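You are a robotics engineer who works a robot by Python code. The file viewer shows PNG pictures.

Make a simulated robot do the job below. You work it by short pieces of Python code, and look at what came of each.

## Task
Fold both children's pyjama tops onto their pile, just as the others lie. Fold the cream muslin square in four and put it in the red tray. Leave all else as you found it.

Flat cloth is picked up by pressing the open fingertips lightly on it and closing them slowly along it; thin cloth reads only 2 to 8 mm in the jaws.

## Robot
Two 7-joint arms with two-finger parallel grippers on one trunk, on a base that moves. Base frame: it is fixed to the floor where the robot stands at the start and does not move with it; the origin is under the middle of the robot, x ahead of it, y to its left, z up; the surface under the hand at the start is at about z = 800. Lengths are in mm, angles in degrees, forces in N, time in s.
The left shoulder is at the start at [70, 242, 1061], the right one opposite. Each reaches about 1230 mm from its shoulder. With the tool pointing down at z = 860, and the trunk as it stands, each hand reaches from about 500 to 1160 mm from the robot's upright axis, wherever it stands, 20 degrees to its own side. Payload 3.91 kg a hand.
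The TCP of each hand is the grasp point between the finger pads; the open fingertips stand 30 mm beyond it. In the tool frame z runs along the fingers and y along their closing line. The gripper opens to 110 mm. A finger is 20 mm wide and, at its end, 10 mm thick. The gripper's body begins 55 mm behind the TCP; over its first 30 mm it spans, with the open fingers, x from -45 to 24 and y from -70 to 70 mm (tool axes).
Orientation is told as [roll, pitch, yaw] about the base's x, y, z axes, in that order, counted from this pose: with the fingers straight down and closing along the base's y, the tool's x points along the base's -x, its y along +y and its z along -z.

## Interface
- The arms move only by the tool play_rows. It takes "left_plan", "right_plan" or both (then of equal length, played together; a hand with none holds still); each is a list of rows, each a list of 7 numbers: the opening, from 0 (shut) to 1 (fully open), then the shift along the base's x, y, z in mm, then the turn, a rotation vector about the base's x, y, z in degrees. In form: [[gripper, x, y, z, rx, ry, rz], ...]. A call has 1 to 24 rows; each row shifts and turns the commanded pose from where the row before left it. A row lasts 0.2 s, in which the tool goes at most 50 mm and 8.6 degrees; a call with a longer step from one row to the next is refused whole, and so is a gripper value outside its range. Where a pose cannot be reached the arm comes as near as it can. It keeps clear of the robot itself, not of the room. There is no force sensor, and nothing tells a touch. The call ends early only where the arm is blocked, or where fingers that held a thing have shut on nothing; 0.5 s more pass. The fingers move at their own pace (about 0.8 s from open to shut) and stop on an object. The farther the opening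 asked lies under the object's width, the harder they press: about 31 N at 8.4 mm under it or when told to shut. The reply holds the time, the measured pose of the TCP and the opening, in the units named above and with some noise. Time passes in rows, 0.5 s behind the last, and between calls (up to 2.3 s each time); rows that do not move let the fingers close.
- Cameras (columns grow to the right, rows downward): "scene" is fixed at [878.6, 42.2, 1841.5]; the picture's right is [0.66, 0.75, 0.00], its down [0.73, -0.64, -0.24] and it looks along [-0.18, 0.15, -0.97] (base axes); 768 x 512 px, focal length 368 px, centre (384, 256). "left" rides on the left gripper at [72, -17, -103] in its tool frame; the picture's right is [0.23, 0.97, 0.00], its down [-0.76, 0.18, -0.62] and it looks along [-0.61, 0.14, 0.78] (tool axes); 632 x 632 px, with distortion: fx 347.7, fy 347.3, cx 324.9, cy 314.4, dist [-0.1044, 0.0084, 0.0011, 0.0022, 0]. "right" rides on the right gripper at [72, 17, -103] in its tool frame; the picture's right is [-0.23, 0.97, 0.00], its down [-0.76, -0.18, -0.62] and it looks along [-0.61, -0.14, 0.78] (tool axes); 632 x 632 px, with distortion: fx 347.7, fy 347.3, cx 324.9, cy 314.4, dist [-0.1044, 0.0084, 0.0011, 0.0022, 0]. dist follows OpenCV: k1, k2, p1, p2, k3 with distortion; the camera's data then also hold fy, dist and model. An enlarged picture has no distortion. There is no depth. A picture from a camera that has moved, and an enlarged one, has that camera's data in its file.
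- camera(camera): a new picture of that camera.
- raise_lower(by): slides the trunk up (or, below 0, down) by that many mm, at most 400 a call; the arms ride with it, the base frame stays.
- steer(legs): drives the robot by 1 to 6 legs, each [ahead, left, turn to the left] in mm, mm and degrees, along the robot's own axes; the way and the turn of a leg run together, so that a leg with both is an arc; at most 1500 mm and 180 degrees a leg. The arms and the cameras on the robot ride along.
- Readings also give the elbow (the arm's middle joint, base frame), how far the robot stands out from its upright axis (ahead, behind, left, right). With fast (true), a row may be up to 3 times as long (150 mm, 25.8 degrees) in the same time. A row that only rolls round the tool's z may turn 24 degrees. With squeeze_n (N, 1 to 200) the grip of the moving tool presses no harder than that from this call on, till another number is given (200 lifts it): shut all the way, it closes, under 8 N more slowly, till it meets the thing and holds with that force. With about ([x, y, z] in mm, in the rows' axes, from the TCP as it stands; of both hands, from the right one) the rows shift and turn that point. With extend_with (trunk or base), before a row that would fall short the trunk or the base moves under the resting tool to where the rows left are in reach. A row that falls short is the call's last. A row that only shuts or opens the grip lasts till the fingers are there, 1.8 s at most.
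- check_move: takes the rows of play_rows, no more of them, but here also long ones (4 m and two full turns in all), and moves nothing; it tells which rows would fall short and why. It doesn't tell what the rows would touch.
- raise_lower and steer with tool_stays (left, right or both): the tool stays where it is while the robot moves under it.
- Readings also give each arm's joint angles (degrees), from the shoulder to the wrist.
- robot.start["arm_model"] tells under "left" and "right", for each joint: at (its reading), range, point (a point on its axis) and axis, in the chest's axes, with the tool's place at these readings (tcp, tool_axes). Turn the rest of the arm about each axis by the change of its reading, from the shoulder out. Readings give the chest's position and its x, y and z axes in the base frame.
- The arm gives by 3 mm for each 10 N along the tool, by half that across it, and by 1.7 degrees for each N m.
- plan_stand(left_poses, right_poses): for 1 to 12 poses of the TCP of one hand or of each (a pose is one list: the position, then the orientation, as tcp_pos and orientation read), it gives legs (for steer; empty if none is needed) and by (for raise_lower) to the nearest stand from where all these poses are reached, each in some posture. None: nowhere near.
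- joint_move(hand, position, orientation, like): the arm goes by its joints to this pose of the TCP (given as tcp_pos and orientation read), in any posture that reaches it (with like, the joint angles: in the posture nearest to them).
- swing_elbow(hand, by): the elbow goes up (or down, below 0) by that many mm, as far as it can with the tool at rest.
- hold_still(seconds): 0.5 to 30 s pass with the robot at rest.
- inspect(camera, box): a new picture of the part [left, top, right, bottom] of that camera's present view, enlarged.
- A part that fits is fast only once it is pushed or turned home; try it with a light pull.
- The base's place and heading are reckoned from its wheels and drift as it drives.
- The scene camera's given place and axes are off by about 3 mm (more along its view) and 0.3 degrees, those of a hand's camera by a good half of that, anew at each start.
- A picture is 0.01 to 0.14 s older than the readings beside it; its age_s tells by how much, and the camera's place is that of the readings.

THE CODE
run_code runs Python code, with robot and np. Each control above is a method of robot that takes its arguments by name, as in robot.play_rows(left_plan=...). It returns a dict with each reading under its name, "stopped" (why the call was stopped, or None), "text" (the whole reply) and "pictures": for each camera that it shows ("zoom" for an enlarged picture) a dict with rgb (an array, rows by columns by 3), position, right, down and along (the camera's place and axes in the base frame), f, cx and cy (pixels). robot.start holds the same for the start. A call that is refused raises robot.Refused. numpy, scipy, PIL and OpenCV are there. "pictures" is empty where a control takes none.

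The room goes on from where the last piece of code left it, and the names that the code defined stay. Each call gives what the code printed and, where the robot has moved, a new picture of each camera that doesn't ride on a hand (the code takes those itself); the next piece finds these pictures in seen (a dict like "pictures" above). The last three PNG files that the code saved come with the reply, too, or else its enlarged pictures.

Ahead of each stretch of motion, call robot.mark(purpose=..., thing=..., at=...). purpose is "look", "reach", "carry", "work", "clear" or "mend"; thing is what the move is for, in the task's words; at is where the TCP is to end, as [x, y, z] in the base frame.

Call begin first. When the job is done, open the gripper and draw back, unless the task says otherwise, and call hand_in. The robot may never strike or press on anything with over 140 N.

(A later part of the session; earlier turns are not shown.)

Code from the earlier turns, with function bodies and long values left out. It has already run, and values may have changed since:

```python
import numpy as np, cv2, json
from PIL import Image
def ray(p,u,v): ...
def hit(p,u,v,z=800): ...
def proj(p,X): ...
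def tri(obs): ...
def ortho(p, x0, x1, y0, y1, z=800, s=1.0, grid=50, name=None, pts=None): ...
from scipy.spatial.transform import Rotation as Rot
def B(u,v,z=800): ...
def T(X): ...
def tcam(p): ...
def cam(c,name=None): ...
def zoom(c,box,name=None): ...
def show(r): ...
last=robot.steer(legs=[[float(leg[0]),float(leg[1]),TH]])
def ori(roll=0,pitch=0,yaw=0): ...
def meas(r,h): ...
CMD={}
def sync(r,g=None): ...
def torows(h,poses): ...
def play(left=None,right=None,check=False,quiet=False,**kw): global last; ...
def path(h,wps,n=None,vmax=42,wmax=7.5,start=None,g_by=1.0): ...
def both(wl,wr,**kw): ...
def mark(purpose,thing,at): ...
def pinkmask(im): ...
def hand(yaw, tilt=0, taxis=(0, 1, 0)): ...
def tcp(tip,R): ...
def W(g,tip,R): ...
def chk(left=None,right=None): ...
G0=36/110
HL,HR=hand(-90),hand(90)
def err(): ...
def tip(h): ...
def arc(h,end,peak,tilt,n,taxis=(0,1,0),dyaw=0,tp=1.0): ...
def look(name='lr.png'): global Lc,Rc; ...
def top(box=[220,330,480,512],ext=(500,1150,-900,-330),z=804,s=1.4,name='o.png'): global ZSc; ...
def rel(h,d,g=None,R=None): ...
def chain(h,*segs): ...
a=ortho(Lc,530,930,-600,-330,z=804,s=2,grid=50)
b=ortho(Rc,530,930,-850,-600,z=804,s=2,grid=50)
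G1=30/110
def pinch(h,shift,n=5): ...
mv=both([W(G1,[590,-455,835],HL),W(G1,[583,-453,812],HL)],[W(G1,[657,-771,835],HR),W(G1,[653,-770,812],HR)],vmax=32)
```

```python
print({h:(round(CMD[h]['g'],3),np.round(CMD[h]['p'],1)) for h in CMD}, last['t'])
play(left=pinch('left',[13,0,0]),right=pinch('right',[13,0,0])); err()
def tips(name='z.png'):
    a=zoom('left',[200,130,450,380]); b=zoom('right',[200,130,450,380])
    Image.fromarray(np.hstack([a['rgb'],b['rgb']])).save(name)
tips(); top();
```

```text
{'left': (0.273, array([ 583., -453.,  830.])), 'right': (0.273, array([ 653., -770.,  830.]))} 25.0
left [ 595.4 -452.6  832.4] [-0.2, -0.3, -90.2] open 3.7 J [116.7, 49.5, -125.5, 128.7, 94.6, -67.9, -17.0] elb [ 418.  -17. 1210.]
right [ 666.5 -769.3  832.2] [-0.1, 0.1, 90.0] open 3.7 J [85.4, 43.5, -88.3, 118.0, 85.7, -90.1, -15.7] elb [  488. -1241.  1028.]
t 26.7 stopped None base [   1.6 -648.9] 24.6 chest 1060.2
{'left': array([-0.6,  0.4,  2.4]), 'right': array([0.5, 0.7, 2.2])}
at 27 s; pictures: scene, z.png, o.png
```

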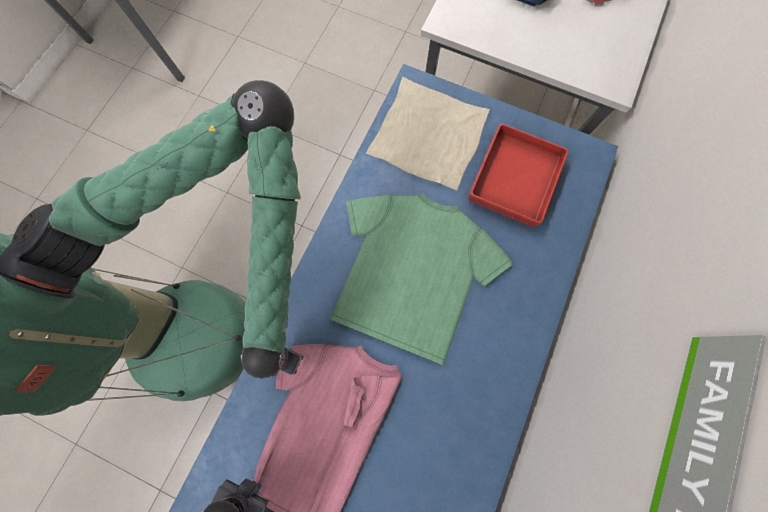

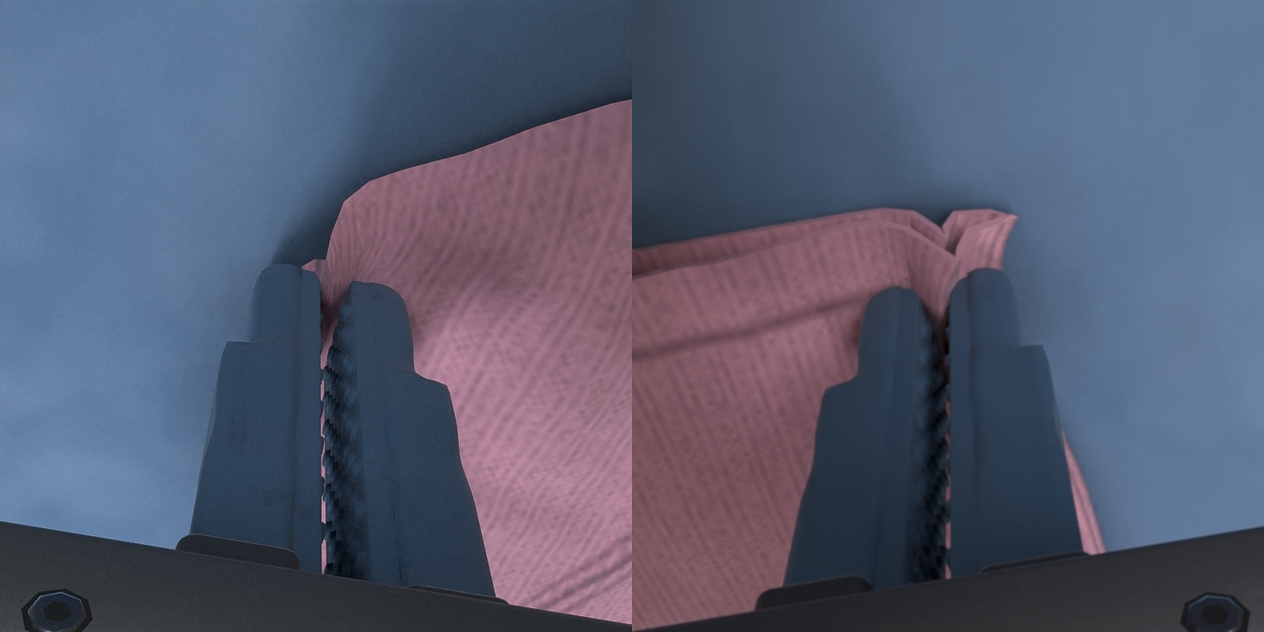

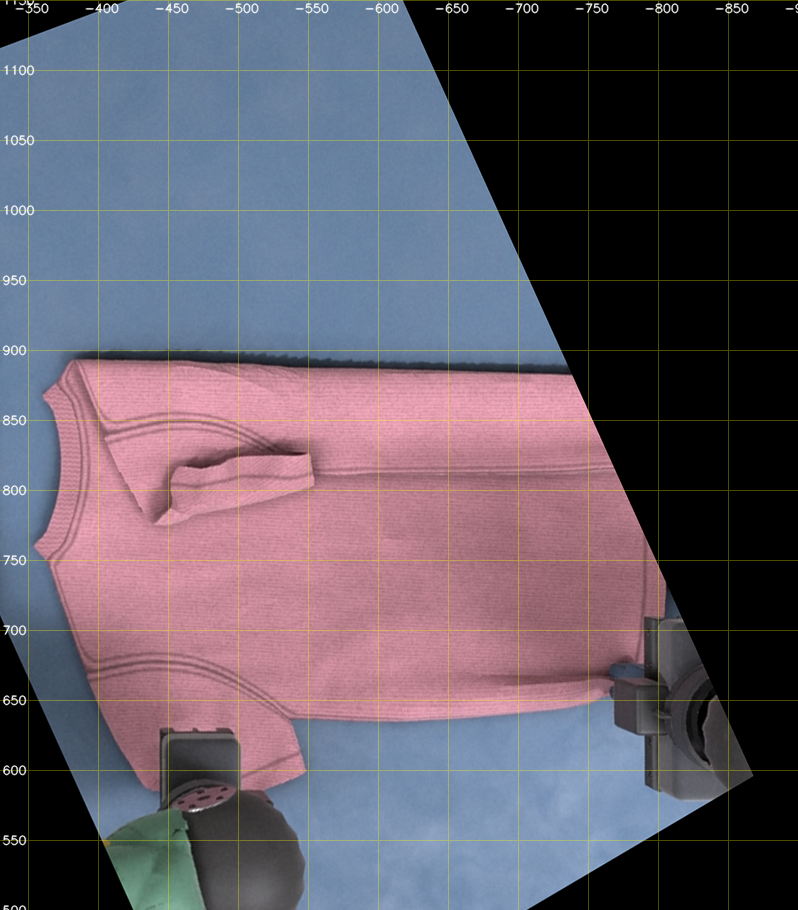

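```python
import time
mv=dict(left=arc('left',[830,-461,840],62,52,14),right=arc('right',[746,-773,820],26,45,14))
play(**mv,check=True)
mark('work','pink pyjama top: fold near side in',[853,-461,858])
play(**mv); err(); look(); top();
```

```text
left 14 max step 28.6 4.3
right 14 max step 11.1 3.8
every row is in reach
left [ 853.1 -461.   858.6] [-51.8, -0.2, -89.7] open 3.7 J [100.4, 23.9, -120.3, 63.9, 139.9, -114.1, -54.0] elb [ 575. -221. 1134.]
right [ 766.8 -772.1  841. ] [44.8, 0.1, 90.0] open 3.4 J [91.3, 30.5, -100.0, 82.9, 127.5, -108.1, -35.1] elb [  556. -1138.  1065.]
t 30.0 stopped None base [   1.6 -648.9] 24.6 chest 1060.1
{'left': array([-0.5,  0. ,  0.1]), 'right': array([-0.4,  0.9, -0.2])}
at 30 s; pictures: scene, lr.png, o.png
```

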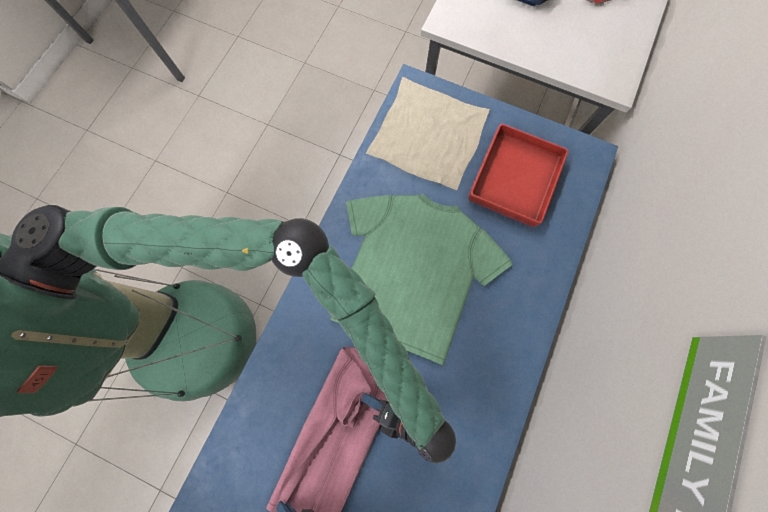

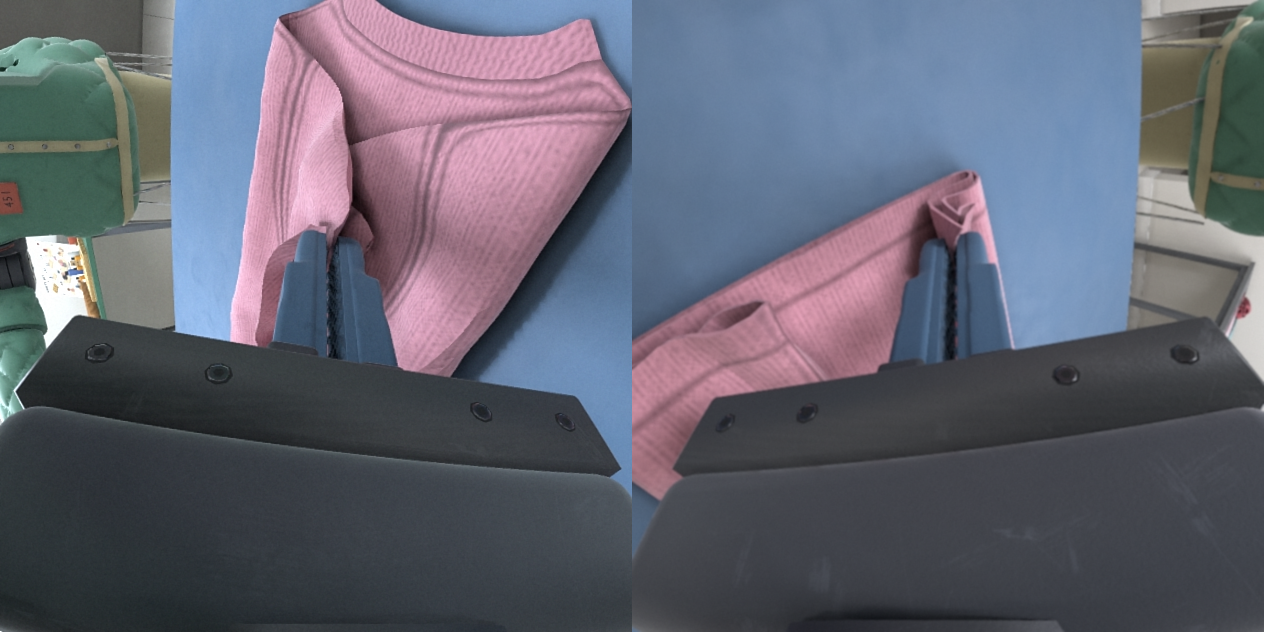

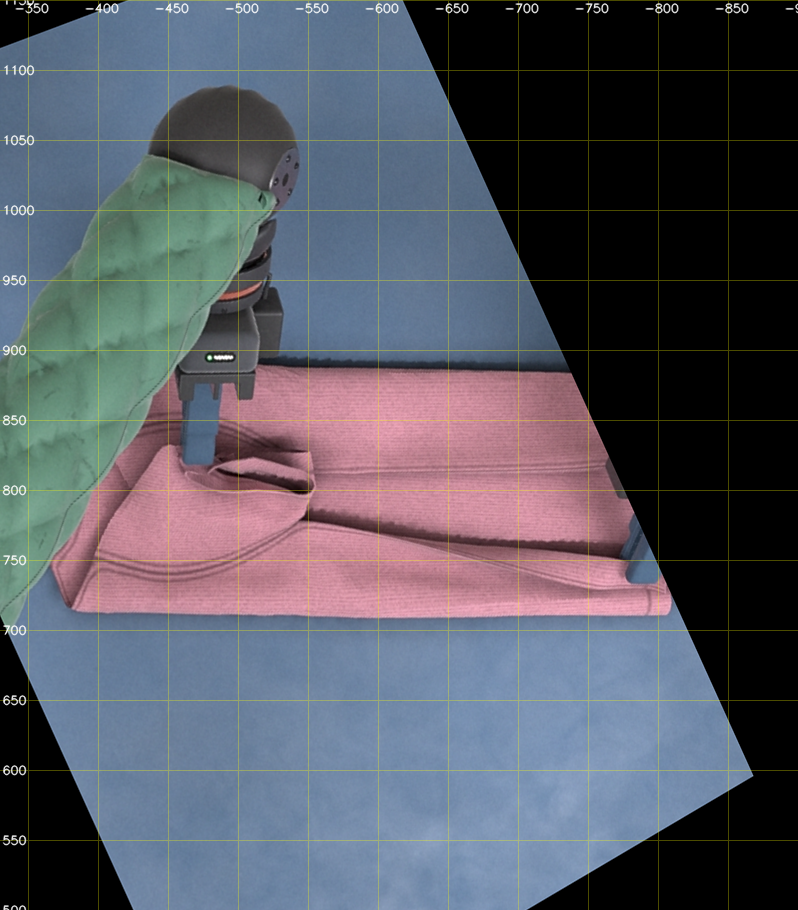

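```python
T0=time.time()
mark('clear','pink pyjama top',[900,-440,930])
l=[rel('left',[4,0,0]),rel('left',[9,0,-2]),rel('left',[12,0,-2],g=0.12),rel('left',[16,0,-2],g=0.22),rel('left',[26,0,-2],g=0.25),rel('left',[46,0,0],g=0.27)]
r=[rel('right',[0,0,0]),rel('right',[1,0,1]),rel('right',[3,0,2],g=0.12),rel('right',[7,0,4],g=0.22),rel('right',[17,0,6],g=0.25),rel('right',[35,0,12],g=0.27)]
l+=path('left',[W(G0,[905,-440,900],hand(-90,25))],n=5,start=l[-1]); r+=path('right',[W(G0,[790,-740,900],hand(80,18))],n=5,start=r[-1])
play(left=l,right=r); look(); top();
```

```text
left [ 918.1 -439.8  926.6] [-25.3, 0.0, -90.2] open 36.7 J [110.4, 24.7, -124.6, 65.5, 130.9, -97.0, -59.3] elb [ 553. -211. 1216.]
right [ 799.8 -739.2  928. ] [18.0, 3.0, 80.6] open 34.3 J [103.5, 30.4, -103.3, 89.5, 116.4, -93.4, -23.5] elb [  545. -1137.  1166.]
t 33.0 stopped None base [   1.6 -648.9] 24.6 chest 1059.7
at 33 s; pictures: scene, lr.png, o.png
```

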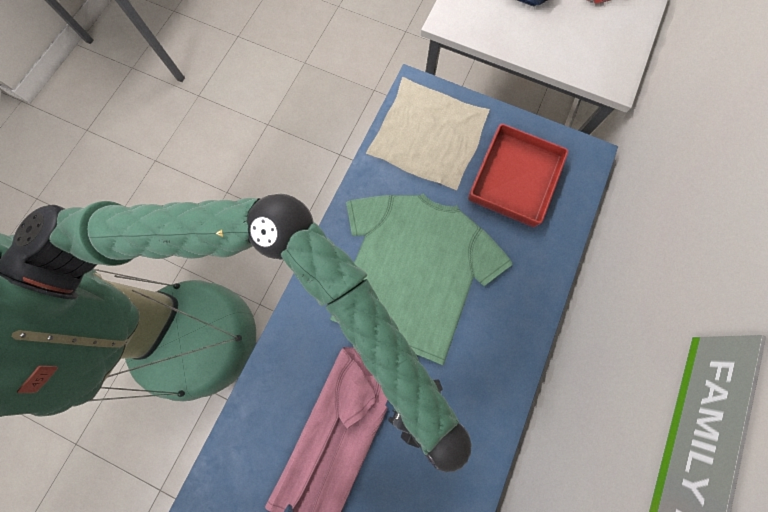

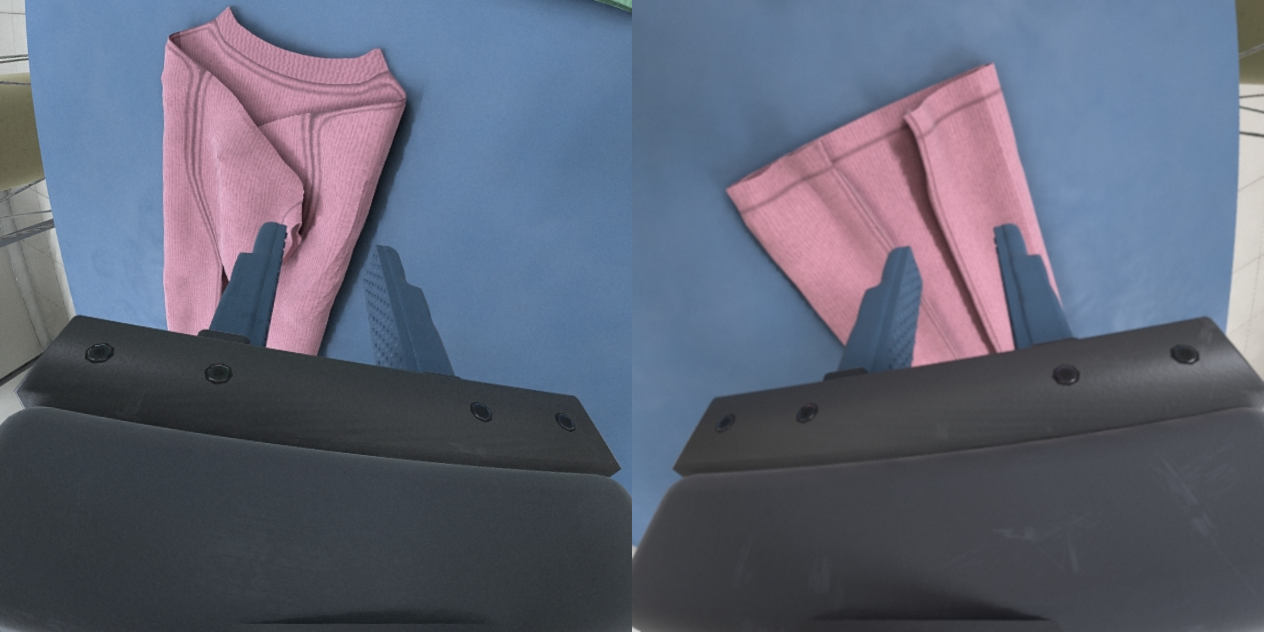

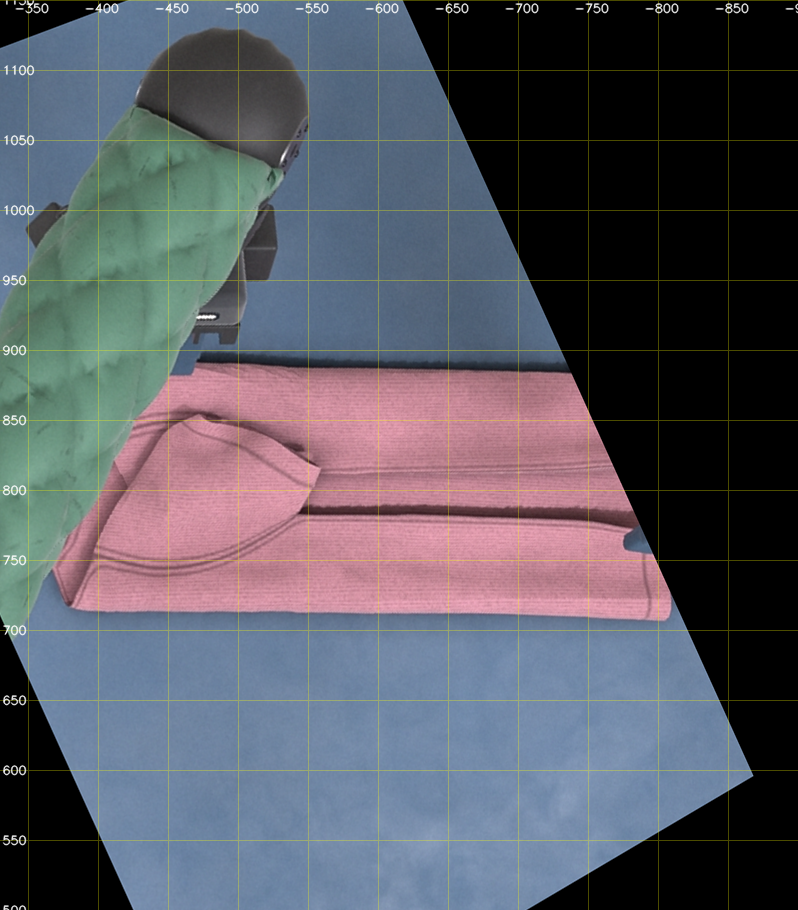

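```python
a=ortho(Lc,680,930,-560,-330,z=808,s=2.6,grid=20); b=ortho(Rc,680,930,-840,-620,z=808,s=2.6,grid=20)
Image.fromarray(np.hstack([a,b])).save('o.png')
zoom('left',[140,0,430,290],'z.png')
for yl,yr in [(-180,0),(180,0)]:
  for tl in (-55,):
    ax=(1,0,0)
    print('---',yl,yr,tl)
    chk(left=[W(.3,[875,-405,850],hand(yl*0.75)),W(.3,[875,-405,800],hand(yl)),W(0,[870,-600,950],hand(yl,-tl/2,ax)),W(0,[865,-760,835],hand(yl,-tl,ax))],
        right=[W(.3,[735,-500,850],hand(yr)),W(.3,[735,-405,800],hand(yr)),W(0,[730,-600,950],hand(yr,-tl/2,ax)),W(0,[725,-760,835],hand(yr,-tl,ax))])
print(hand(0,55,(1,0,0)).apply([0,0,-1]))
```

```text
--- -180 0 -55
every row is in reach
--- 180 0 -55
left hand would fall short: row 1 (row 1: joint 7 at its end (1 is at the shoulder); short by 4.0 mm and 7.0 degrees; the last pose is in reach with the trunk moved by 200.0 mm; with extend_with the robot looks for a place from which the rows are in reach)
[ 0.          0.81915204 -0.57357644]
at 33 s; pictures: scene, o.png, z.png
```

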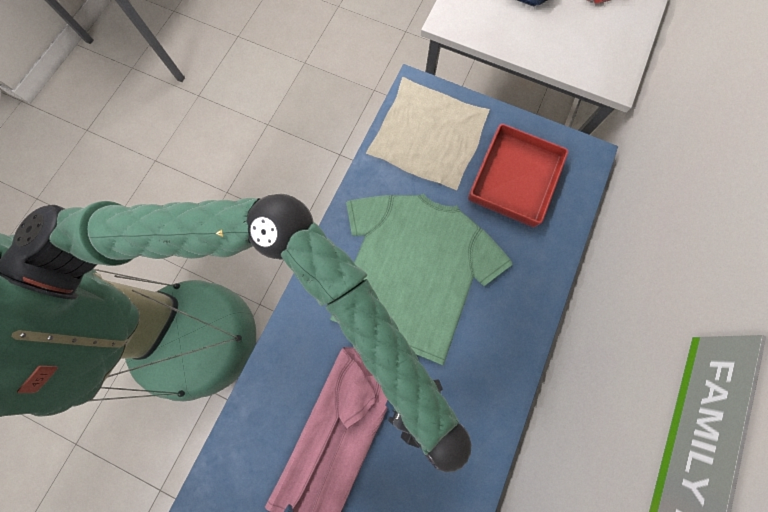

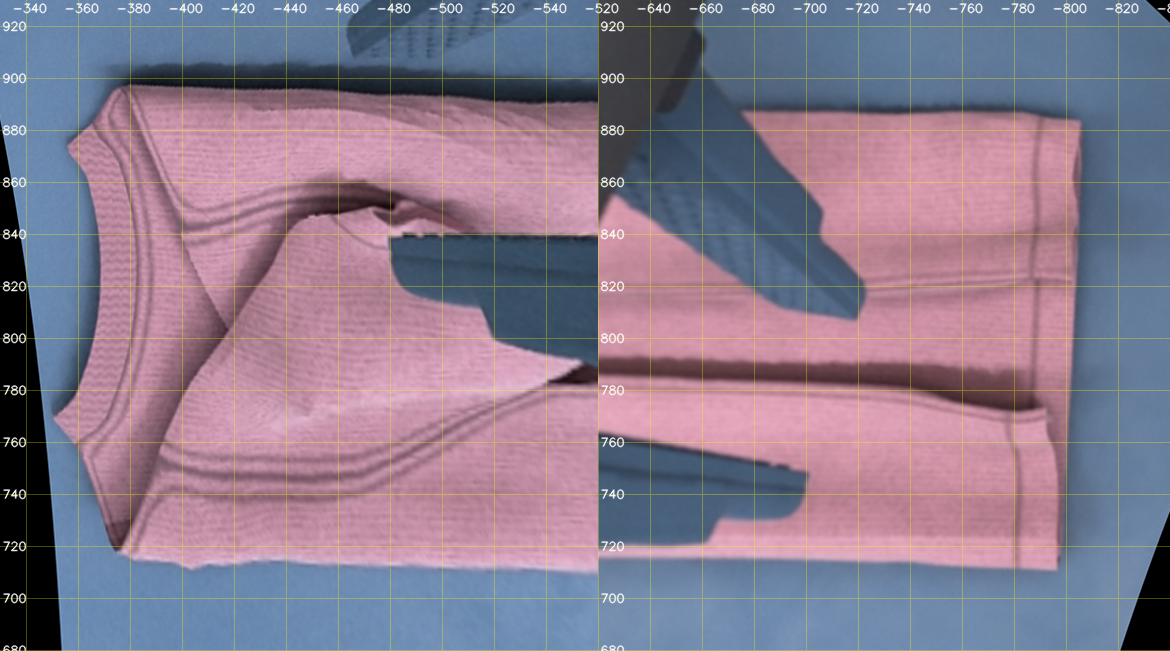

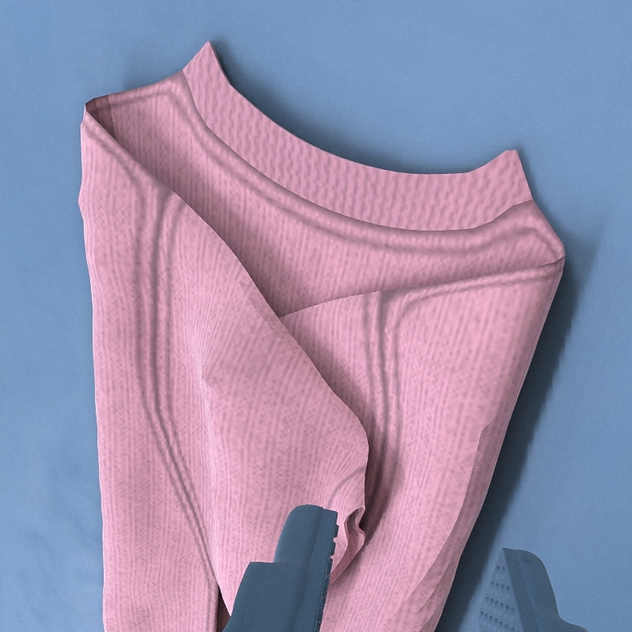

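```python
G2=40/110; AX=(1,0,0)
HLb=hand(-180,-2.3,AX); HRb=hand(0,-2.3,AX)
mv=both([W(G2,[900,-400,880],hand(-150,8)),W(G2,[880,-387,840],HLb),W(G2,[878,-386,820],HLb)],
        [W(G2,[745,-520,885],hand(25,4)),W(G2,[747,-398,845],HRb),W(G2,[748,-390,820],HRb)])
for z in (808,801): mv['left'].append(W(G2,[878,-386,z],HLb)); mv['right'].append(W(G2,[748,-390,z],HRb))
r=play(**mv,check=True)
if 'every row' in r['text']:
    mark('reach','pink pyjama top: shoulders',[878,-386,831])
    play(**mv); err(); look()
```

```text
left 17 max step 26.2 7.3
right 17 max step 36.3 6.7
every row is in reach
left [ 878.3 -383.5  833.2] [2.6, -0.1, -179.9] open 39.8 J [105.3, 41.5, -116.4, 88.6, 103.8, -72.6, -137.4] elb [ 490.  -76. 1159.]
right [ 748.4 -387.1  833. ] [-2.5, 0.1, 0.0] open 36.7 J [106.0, -3.0, -114.0, 80.8, 110.0, -71.4, 76.7] elb [ 593. -833. 1196.]
t 37.0 stopped None base [   1.6 -648.9] 24.6 chest 1061.2
{'left': array([0.3, 1.3, 2.2]), 'right': array([0.4, 1.7, 2. ])}
at 37 s; pictures: scene, lr.png
```

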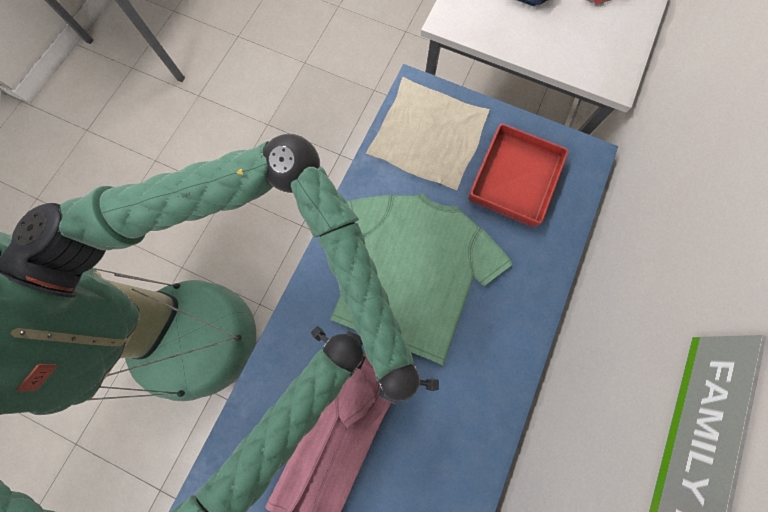

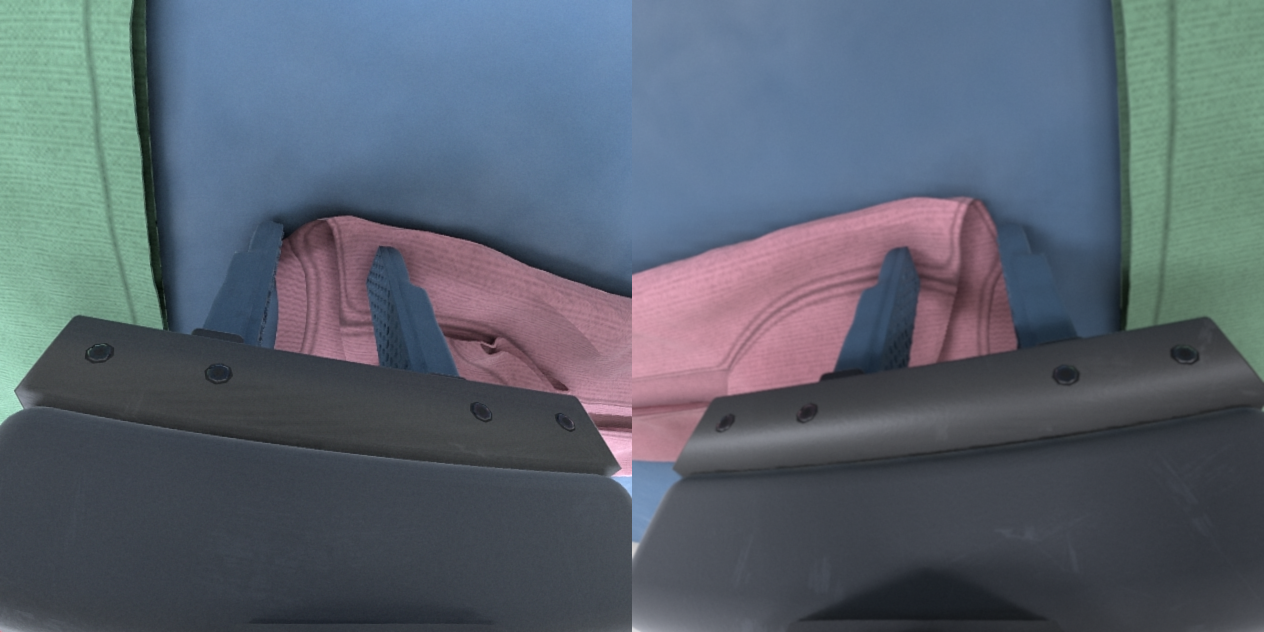

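```python
play(left=pinch('left',[0,-17,0],n=7),right=pinch('right',[0,-17,0],n=7)); err()
tips(); 
def roll(h,end,peak,tilt,n,taxis,pk=0.4,dyaw=0):
    p0=tip(h); R0=CMD[h]['R']; end=np.array(end,float); a=np.array(taxis,float); a/=np.linalg.norm(a)
    s=np.linspace(0,1,400); f=0.5*(1-np.cos(np.pi*s))*0.45+0.55*s
    e=np.log(0.5)/np.log(pk)
    Q=p0+(end-p0)*f[:,None]; Q[:,2]+=peak*np.sin(np.pi*s**e)
    L=np.r_[0,np.cumsum(np.linalg.norm(np.diff(Q,axis=0),axis=1))]
    k=np.arange(n)+0.5; w=np.minimum(1,np.minimum(k/3.0,(n-k)/3.0)); w=np.cumsum(w)/w.sum()
    out=[]
    for x in w:
        p=np.array([np.interp(x*L[-1],L,Q[:,i]) for i in range(3)])
        R=Rot.from_rotvec(a*tilt*min(1,x*1.15),degrees=True)*ori(0,0,dyaw*x)*R0
        out.append(W(CMD[h]['g'],p,R))
    return out
mv=dict(left=roll('left',[871,-738,840],68,56,20,AX),right=roll('right',[741,-738,840],68,56,20,AX))
play(**mv,check=True)
print(np.round([p-R.apply([0,0,30]) for g,p,R in mv['left']]))
```

```text
left [ 878.  -400.1  833.7] [2.6, 0.2, -179.9] open 7.1 J [105.7, 40.3, -116.8, 88.9, 103.9, -71.9, -136.1] elb [ 496.  -85. 1162.]
right [ 749.2 -402.9  833.9] [-2.5, -0.1, 0.0] open 7.5 J [106.3, -1.4, -114.0, 82.5, 109.4, -71.2, 76.9] elb [ 594. -848. 1198.]
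t 38.7 stopped None base [   1.7 -648.8] 24.6 chest 1060.5
{'left': array([0. , 1.7, 2.7]), 'right': array([1.2, 2.9, 2.9])}
left 20 max step 23.9 3.8
right 20 max step 23.7 3.8
every row is in reach
[[ 878. -404.  805.]
 [ 878. -408.  815.]
 [ 878. -418.  831.]
 [ 877. -433.  847.]
 [ 877. -451.  860.]
 [ 877. -471.  869.]
 [ 876. -492.  877.]
 [ 876. -514.  881.]
 [ 875. -536.  884.]
 [ 875. -558.  886.]
 [ 874. -580.  885.]
 [ 874. -602.  884.]
 [ 873. -624.  881.]
 [ 873. -646.  877.]
 [ 872. -668.  872.]
 [ 872. -689.  865.]
 [ 872. -709.  857.]
 [ 871. -726.  848.]
 [ 871. -735.  842.]
 [ 871. -738.  840.]]
at 39 s; pictures: scene, z.png
```

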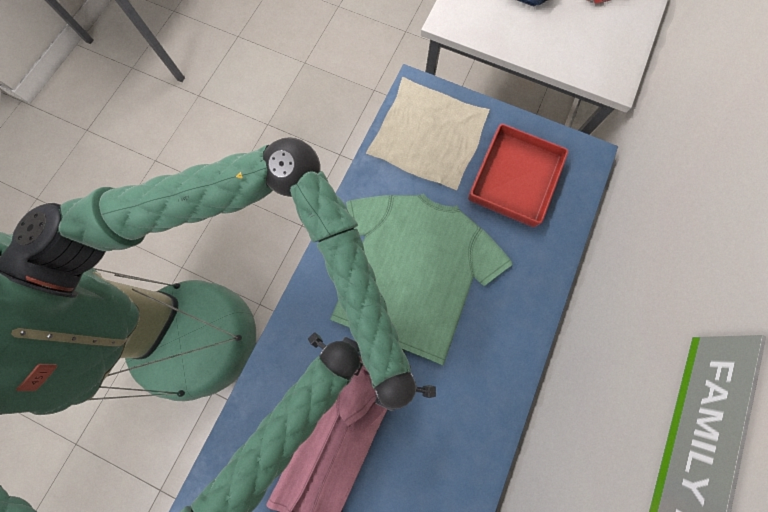

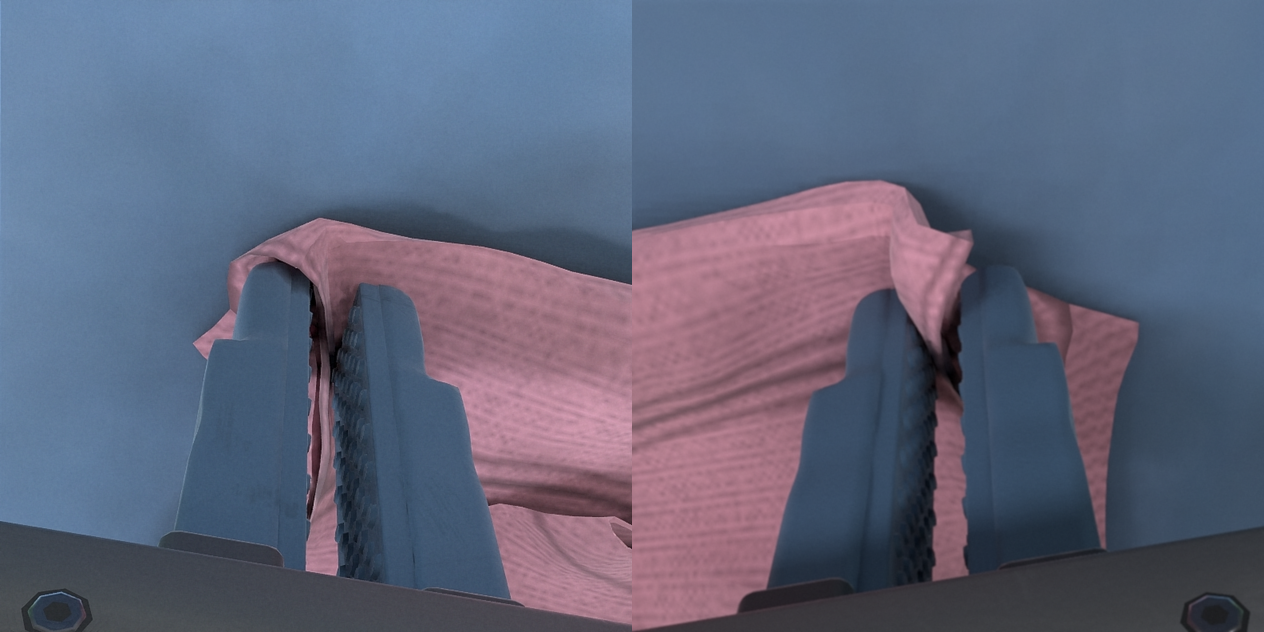

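```python
mark('work','pink pyjama top: fold in half',[871,-762,858])
play(**mv); err(); look(); top();
```

```text
left [ 871.5 -761.7  857.9] [-53.5, 0.1, -179.9] open 3.1 J [105.1, -10.8, -128.7, 60.1, 98.9, -110.4, -121.1] elb [ 587. -539. 1176.]
right [ 741.8 -761.2  857.7] [53.8, 0.0, 0.0] open 6.5 J [85.7, 52.9, -93.6, 109.1, 125.2, -43.1, 36.6] elb [  426. -1304.  1033.]
t 43.8 stopped None base [   1.6 -648.9] 24.6 chest 1060.9
{'left': array([0.5, 0.4, 0.1]), 'right': array([ 0.8,  1. , -0.1])}
at 44 s; pictures: scene, lr.png, o.png
```

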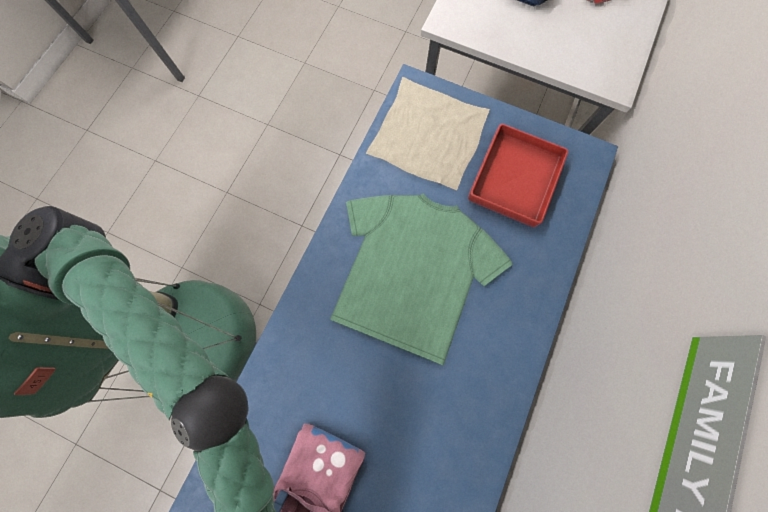

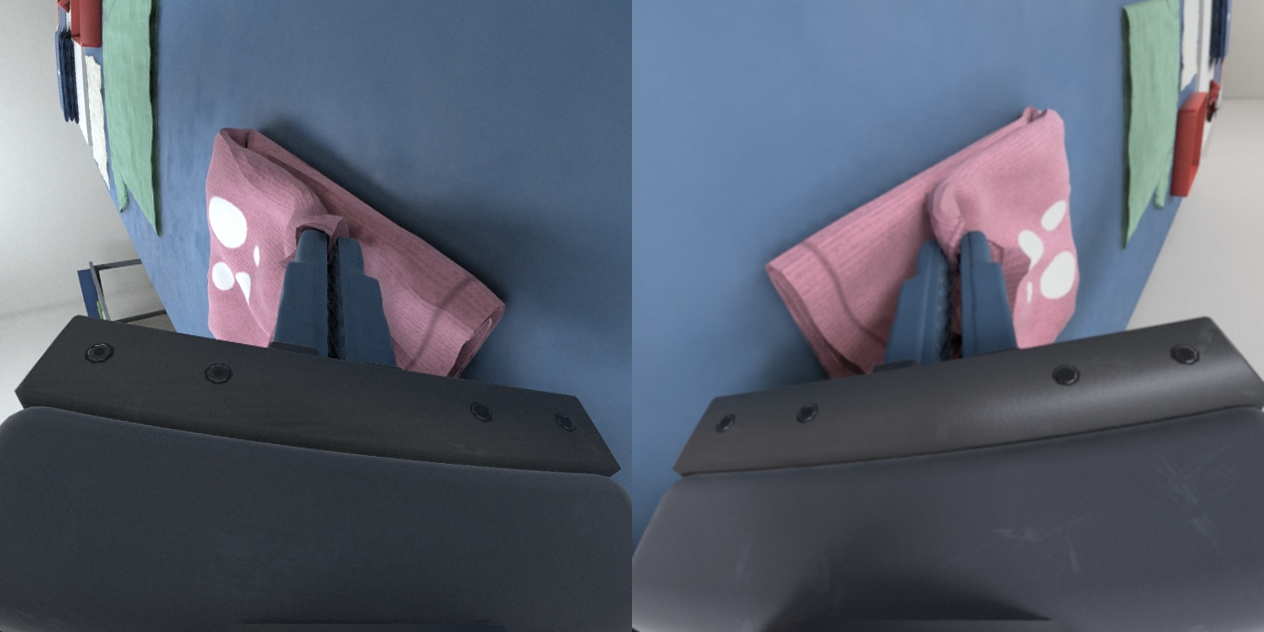

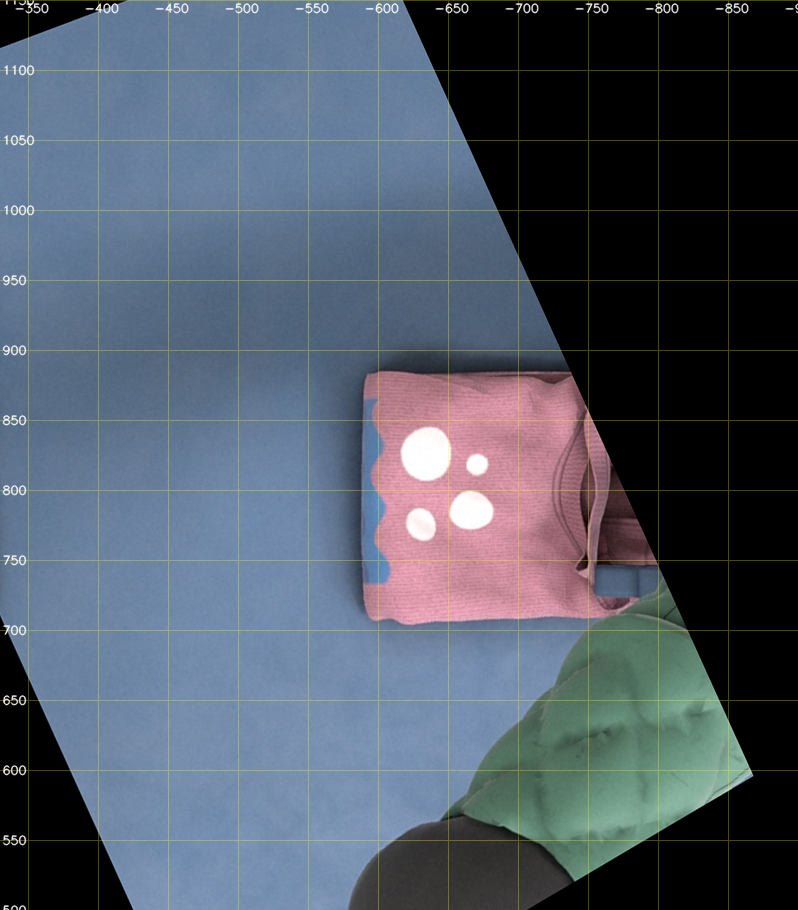

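```python
print('hem far',np.round(hit(Lc,505,303,806)),'hem near',np.round(hit(Rc,135,266,806)))
print('fold far',np.round(hit(Lc,228,129,815)),'fold near',np.round(hit(Rc,412,109,815)))
print('scene fold',np.round(hit(ZSc,*proj(ZSc,[800,-589,804]),815)))
print('dot',tri([(Lc,227,222),(Rc,426,275)]), tri([(Lc,227,222),(ZSc,*proj(ZSc,[826,-634,804]))]))
tips()
```

```text
hem far [ 886. -801.  806.] hem near [ 713. -798.  806.]
fold far [ 882. -573.  815.] fold near [ 714. -590.  815.]
scene fold [ 800. -586.  815.]
dot (array([ 829.89887889, -619.94819839,  830.48227188]), [1.0, 1.0]) (array([ 828.62085512, -623.83496125,  833.16018147]), [3.2, 3.2])
at 44 s; pictures: z.png
```

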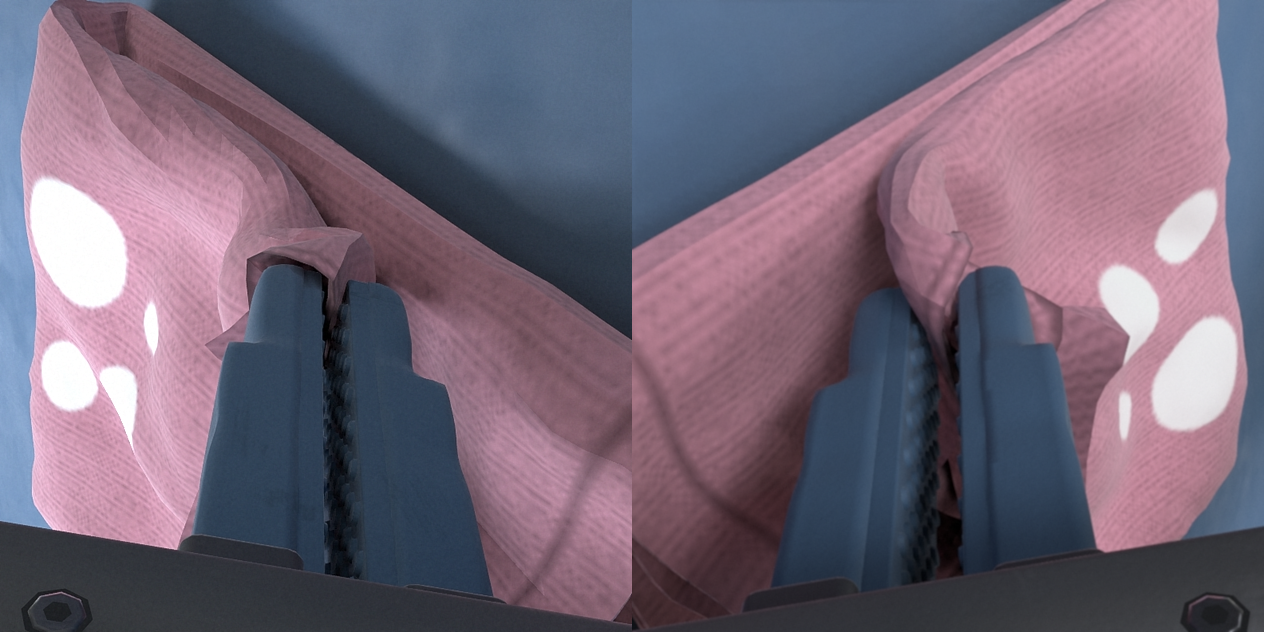

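```python
mark('clear','pink pyjama top',[871,-790,915])
mv={}
for h,yaw,u in (('left',-180,871),('right',0,741)):
    l=[rel(h,[0,-6,-1]),rel(h,[0,-13,-2]),rel(h,[0,-17,-2],g=0.13),rel(h,[0,-22,-1],g=0.23),rel(h,[0,-32,1],g=0.26),rel(h,[0,-48,7],g=0.28)]
    mv[h]=l+path(h,[W(0.35,[u,-800,868],hand(yaw,42,AX)),W(0.45,[u,-780,885],hand(yaw,5,AX))],n=8,start=l[-1])
r=play(**mv,check=True)
if 'every row' in r['text']:
    play(**mv); look(); top();
    a=ortho(Lc,680,930,-840,-560,z=822,s=2.3,grid=20); b=ortho(Rc,680,930,-840,-560,z=822,s=2.3,grid=20)
    Image.fromarray(np.hstack([a,b])).save('o2.png')
```

```text
left 14 max step 18.2 7.7
right 14 max step 18.2 7.7
every row is in reach
left [ 870.7 -783.5  914.7] [-4.9, -0.1, -180.2] open 49.3 J [106.0, 7.0, -109.0, 73.5, 107.6, -82.9, -117.8] elb [ 597. -379. 1198.]
right [ 742.  -781.2  914.9] [5.0, -0.1, 0.0] open 49.3 J [108.0, 41.3, -107.0, 108.7, 102.8, -76.5, 64.0] elb [  483. -1225.  1183.]
t 47.8 stopped None base [   1.7 -648.8] 24.6 chest 1059.4
at 48 s; pictures: scene, lr.png, o.png, o2.png
```

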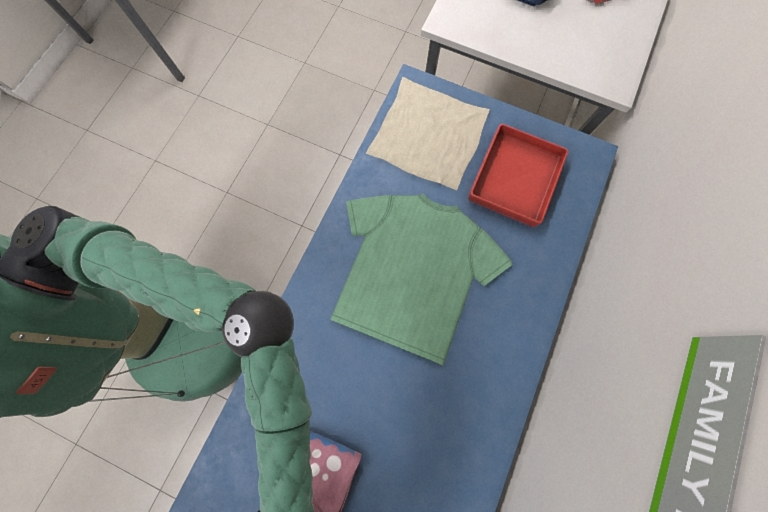

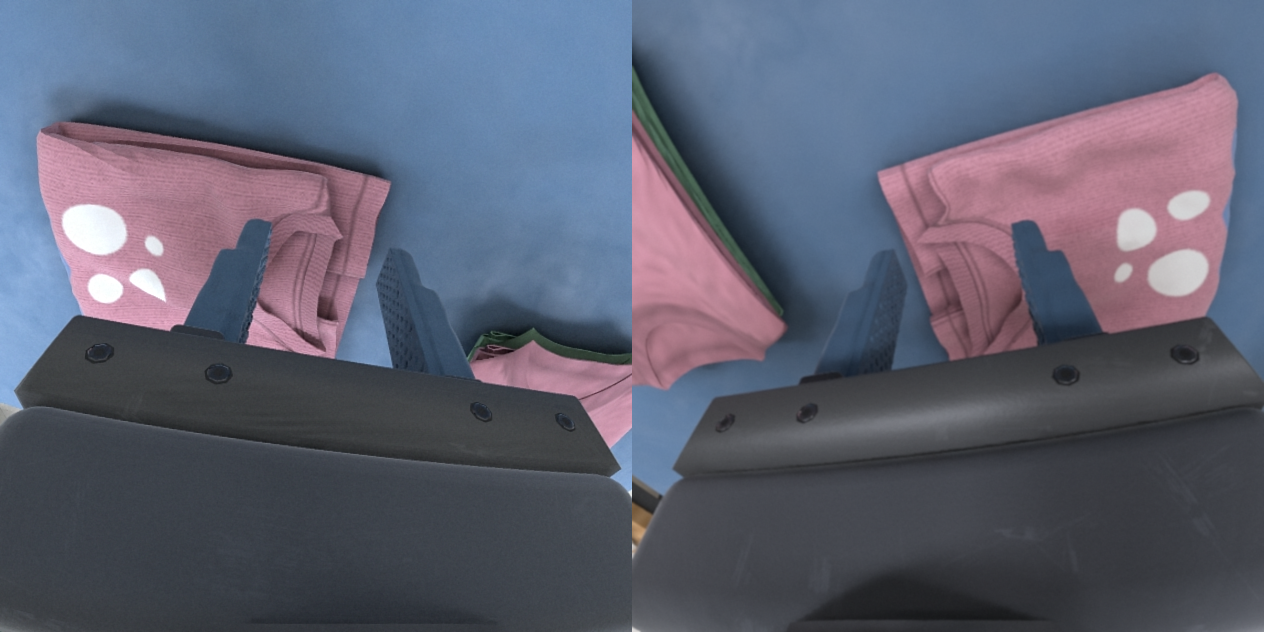

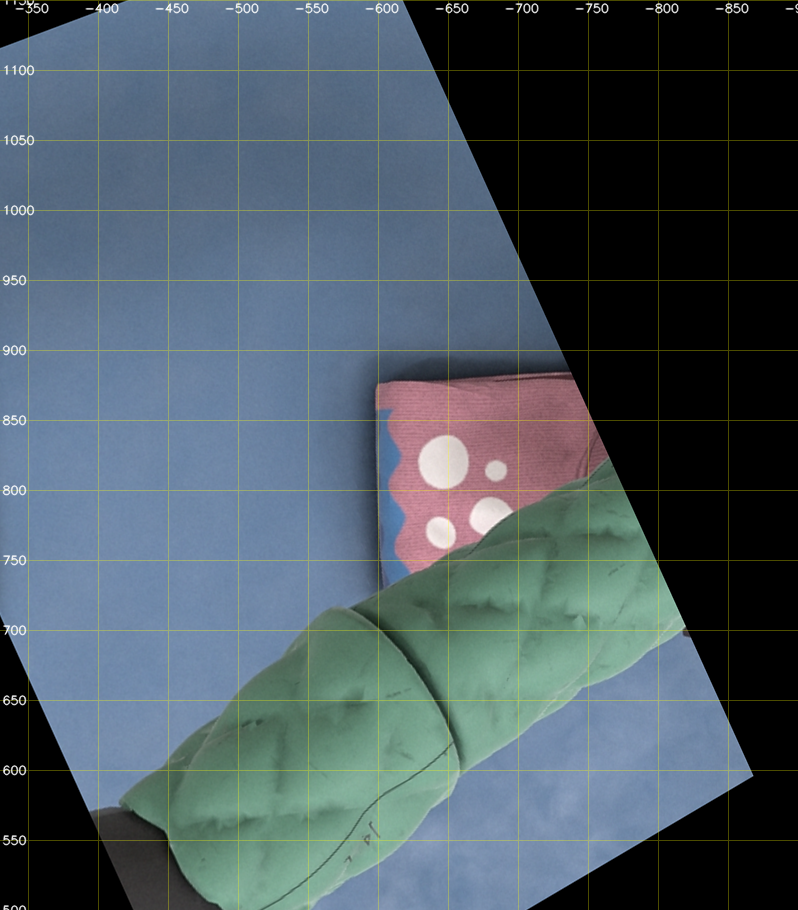

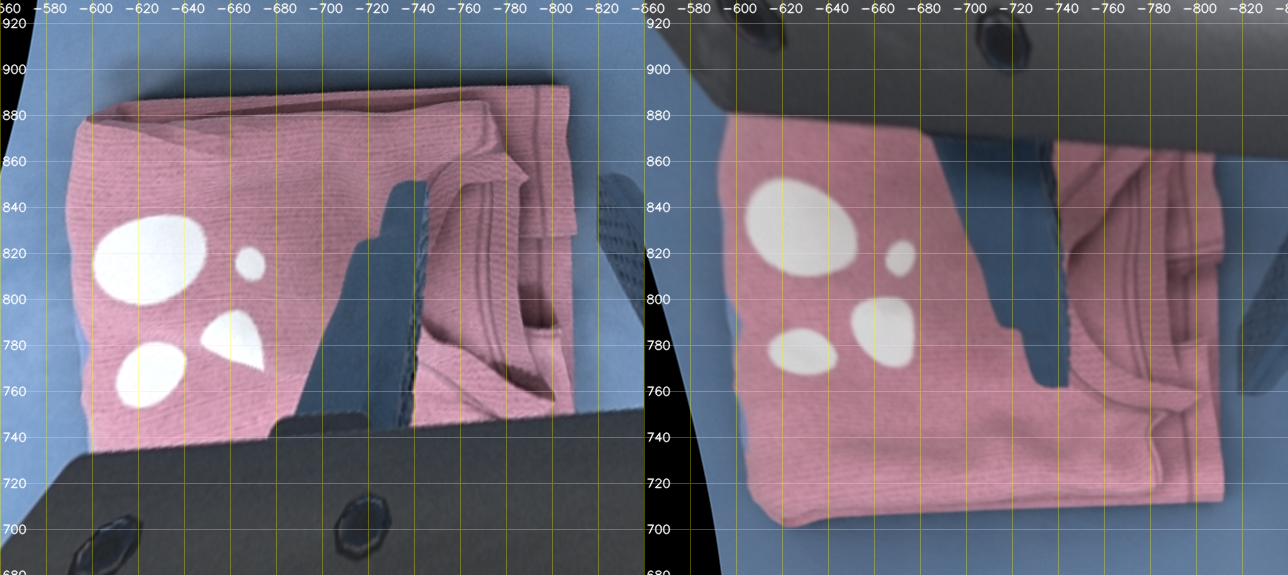

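```python
G3=48/110
def hand2(yaw,tilt):
    # tilt about the level axis that is square to the closing line; for yaw 0 or 180 that is +u
    y=(yaw+90)%180-90
    return hand(yaw,tilt,(np.cos(np.radians(y)),np.sin(np.radians(y)),0))
HLc=hand2(-177.7,4); HRc=hand2(2.3,4)
pl=np.array([874,-773.5,0]); pr_=np.array([733,-778.5,0])
mv=both([W(G3,pl+[0,0,828],HLc)],[W(G3,pr_+[0,0,828],HRc)],vmax=25)
for z in (815,808,803.5): mv['left'].append(W(G3,pl+[0,0,z],HLc)); mv['right'].append(W(G3,pr_+[0,0,z],HRc))
mark('reach','folded pink pyjama top',[874,-775,833])
play(**mv); err(); look('lr0.png')
def pinch2(h,shift,n,dtilt=0,axis=AX):
    R0=CMD[h]['R']; p0=tip(h); seq=pinch(h,shift,n); out=[]
    for k,(g,p,R) in enumerate(seq):
        Rn=Rot.from_rotvec(np.array(axis,float)*dtilt*min(1,(k+1)/n)**2,degrees=True)*R0
        out.append(W(g,p0+(p-CMD[h]['p']),Rn))
    return out
```

```text
left [ 874.1 -775.9  836.7] [-4.0, 0.0, -177.7] open 47.3 J [101.6, 7.2, -111.5, 73.6, 105.1, -77.8, -115.2] elb [ 605. -376. 1158.]
right [ 733.8 -778.6  836.9] [3.9, 0.0, 2.4] open 47.3 J [103.3, 40.6, -109.8, 109.6, 97.1, -72.6, 63.8] elb [  496. -1220.  1149.]
t 49.8 stopped None base [   1.6 -648.9] 24.6 chest 1061.2
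{'left': array([ 0.1, -0.3,  3.3]), 'right': array([0.7, 2. , 3.5])}
at 50 s; pictures: scene, lr0.png
```

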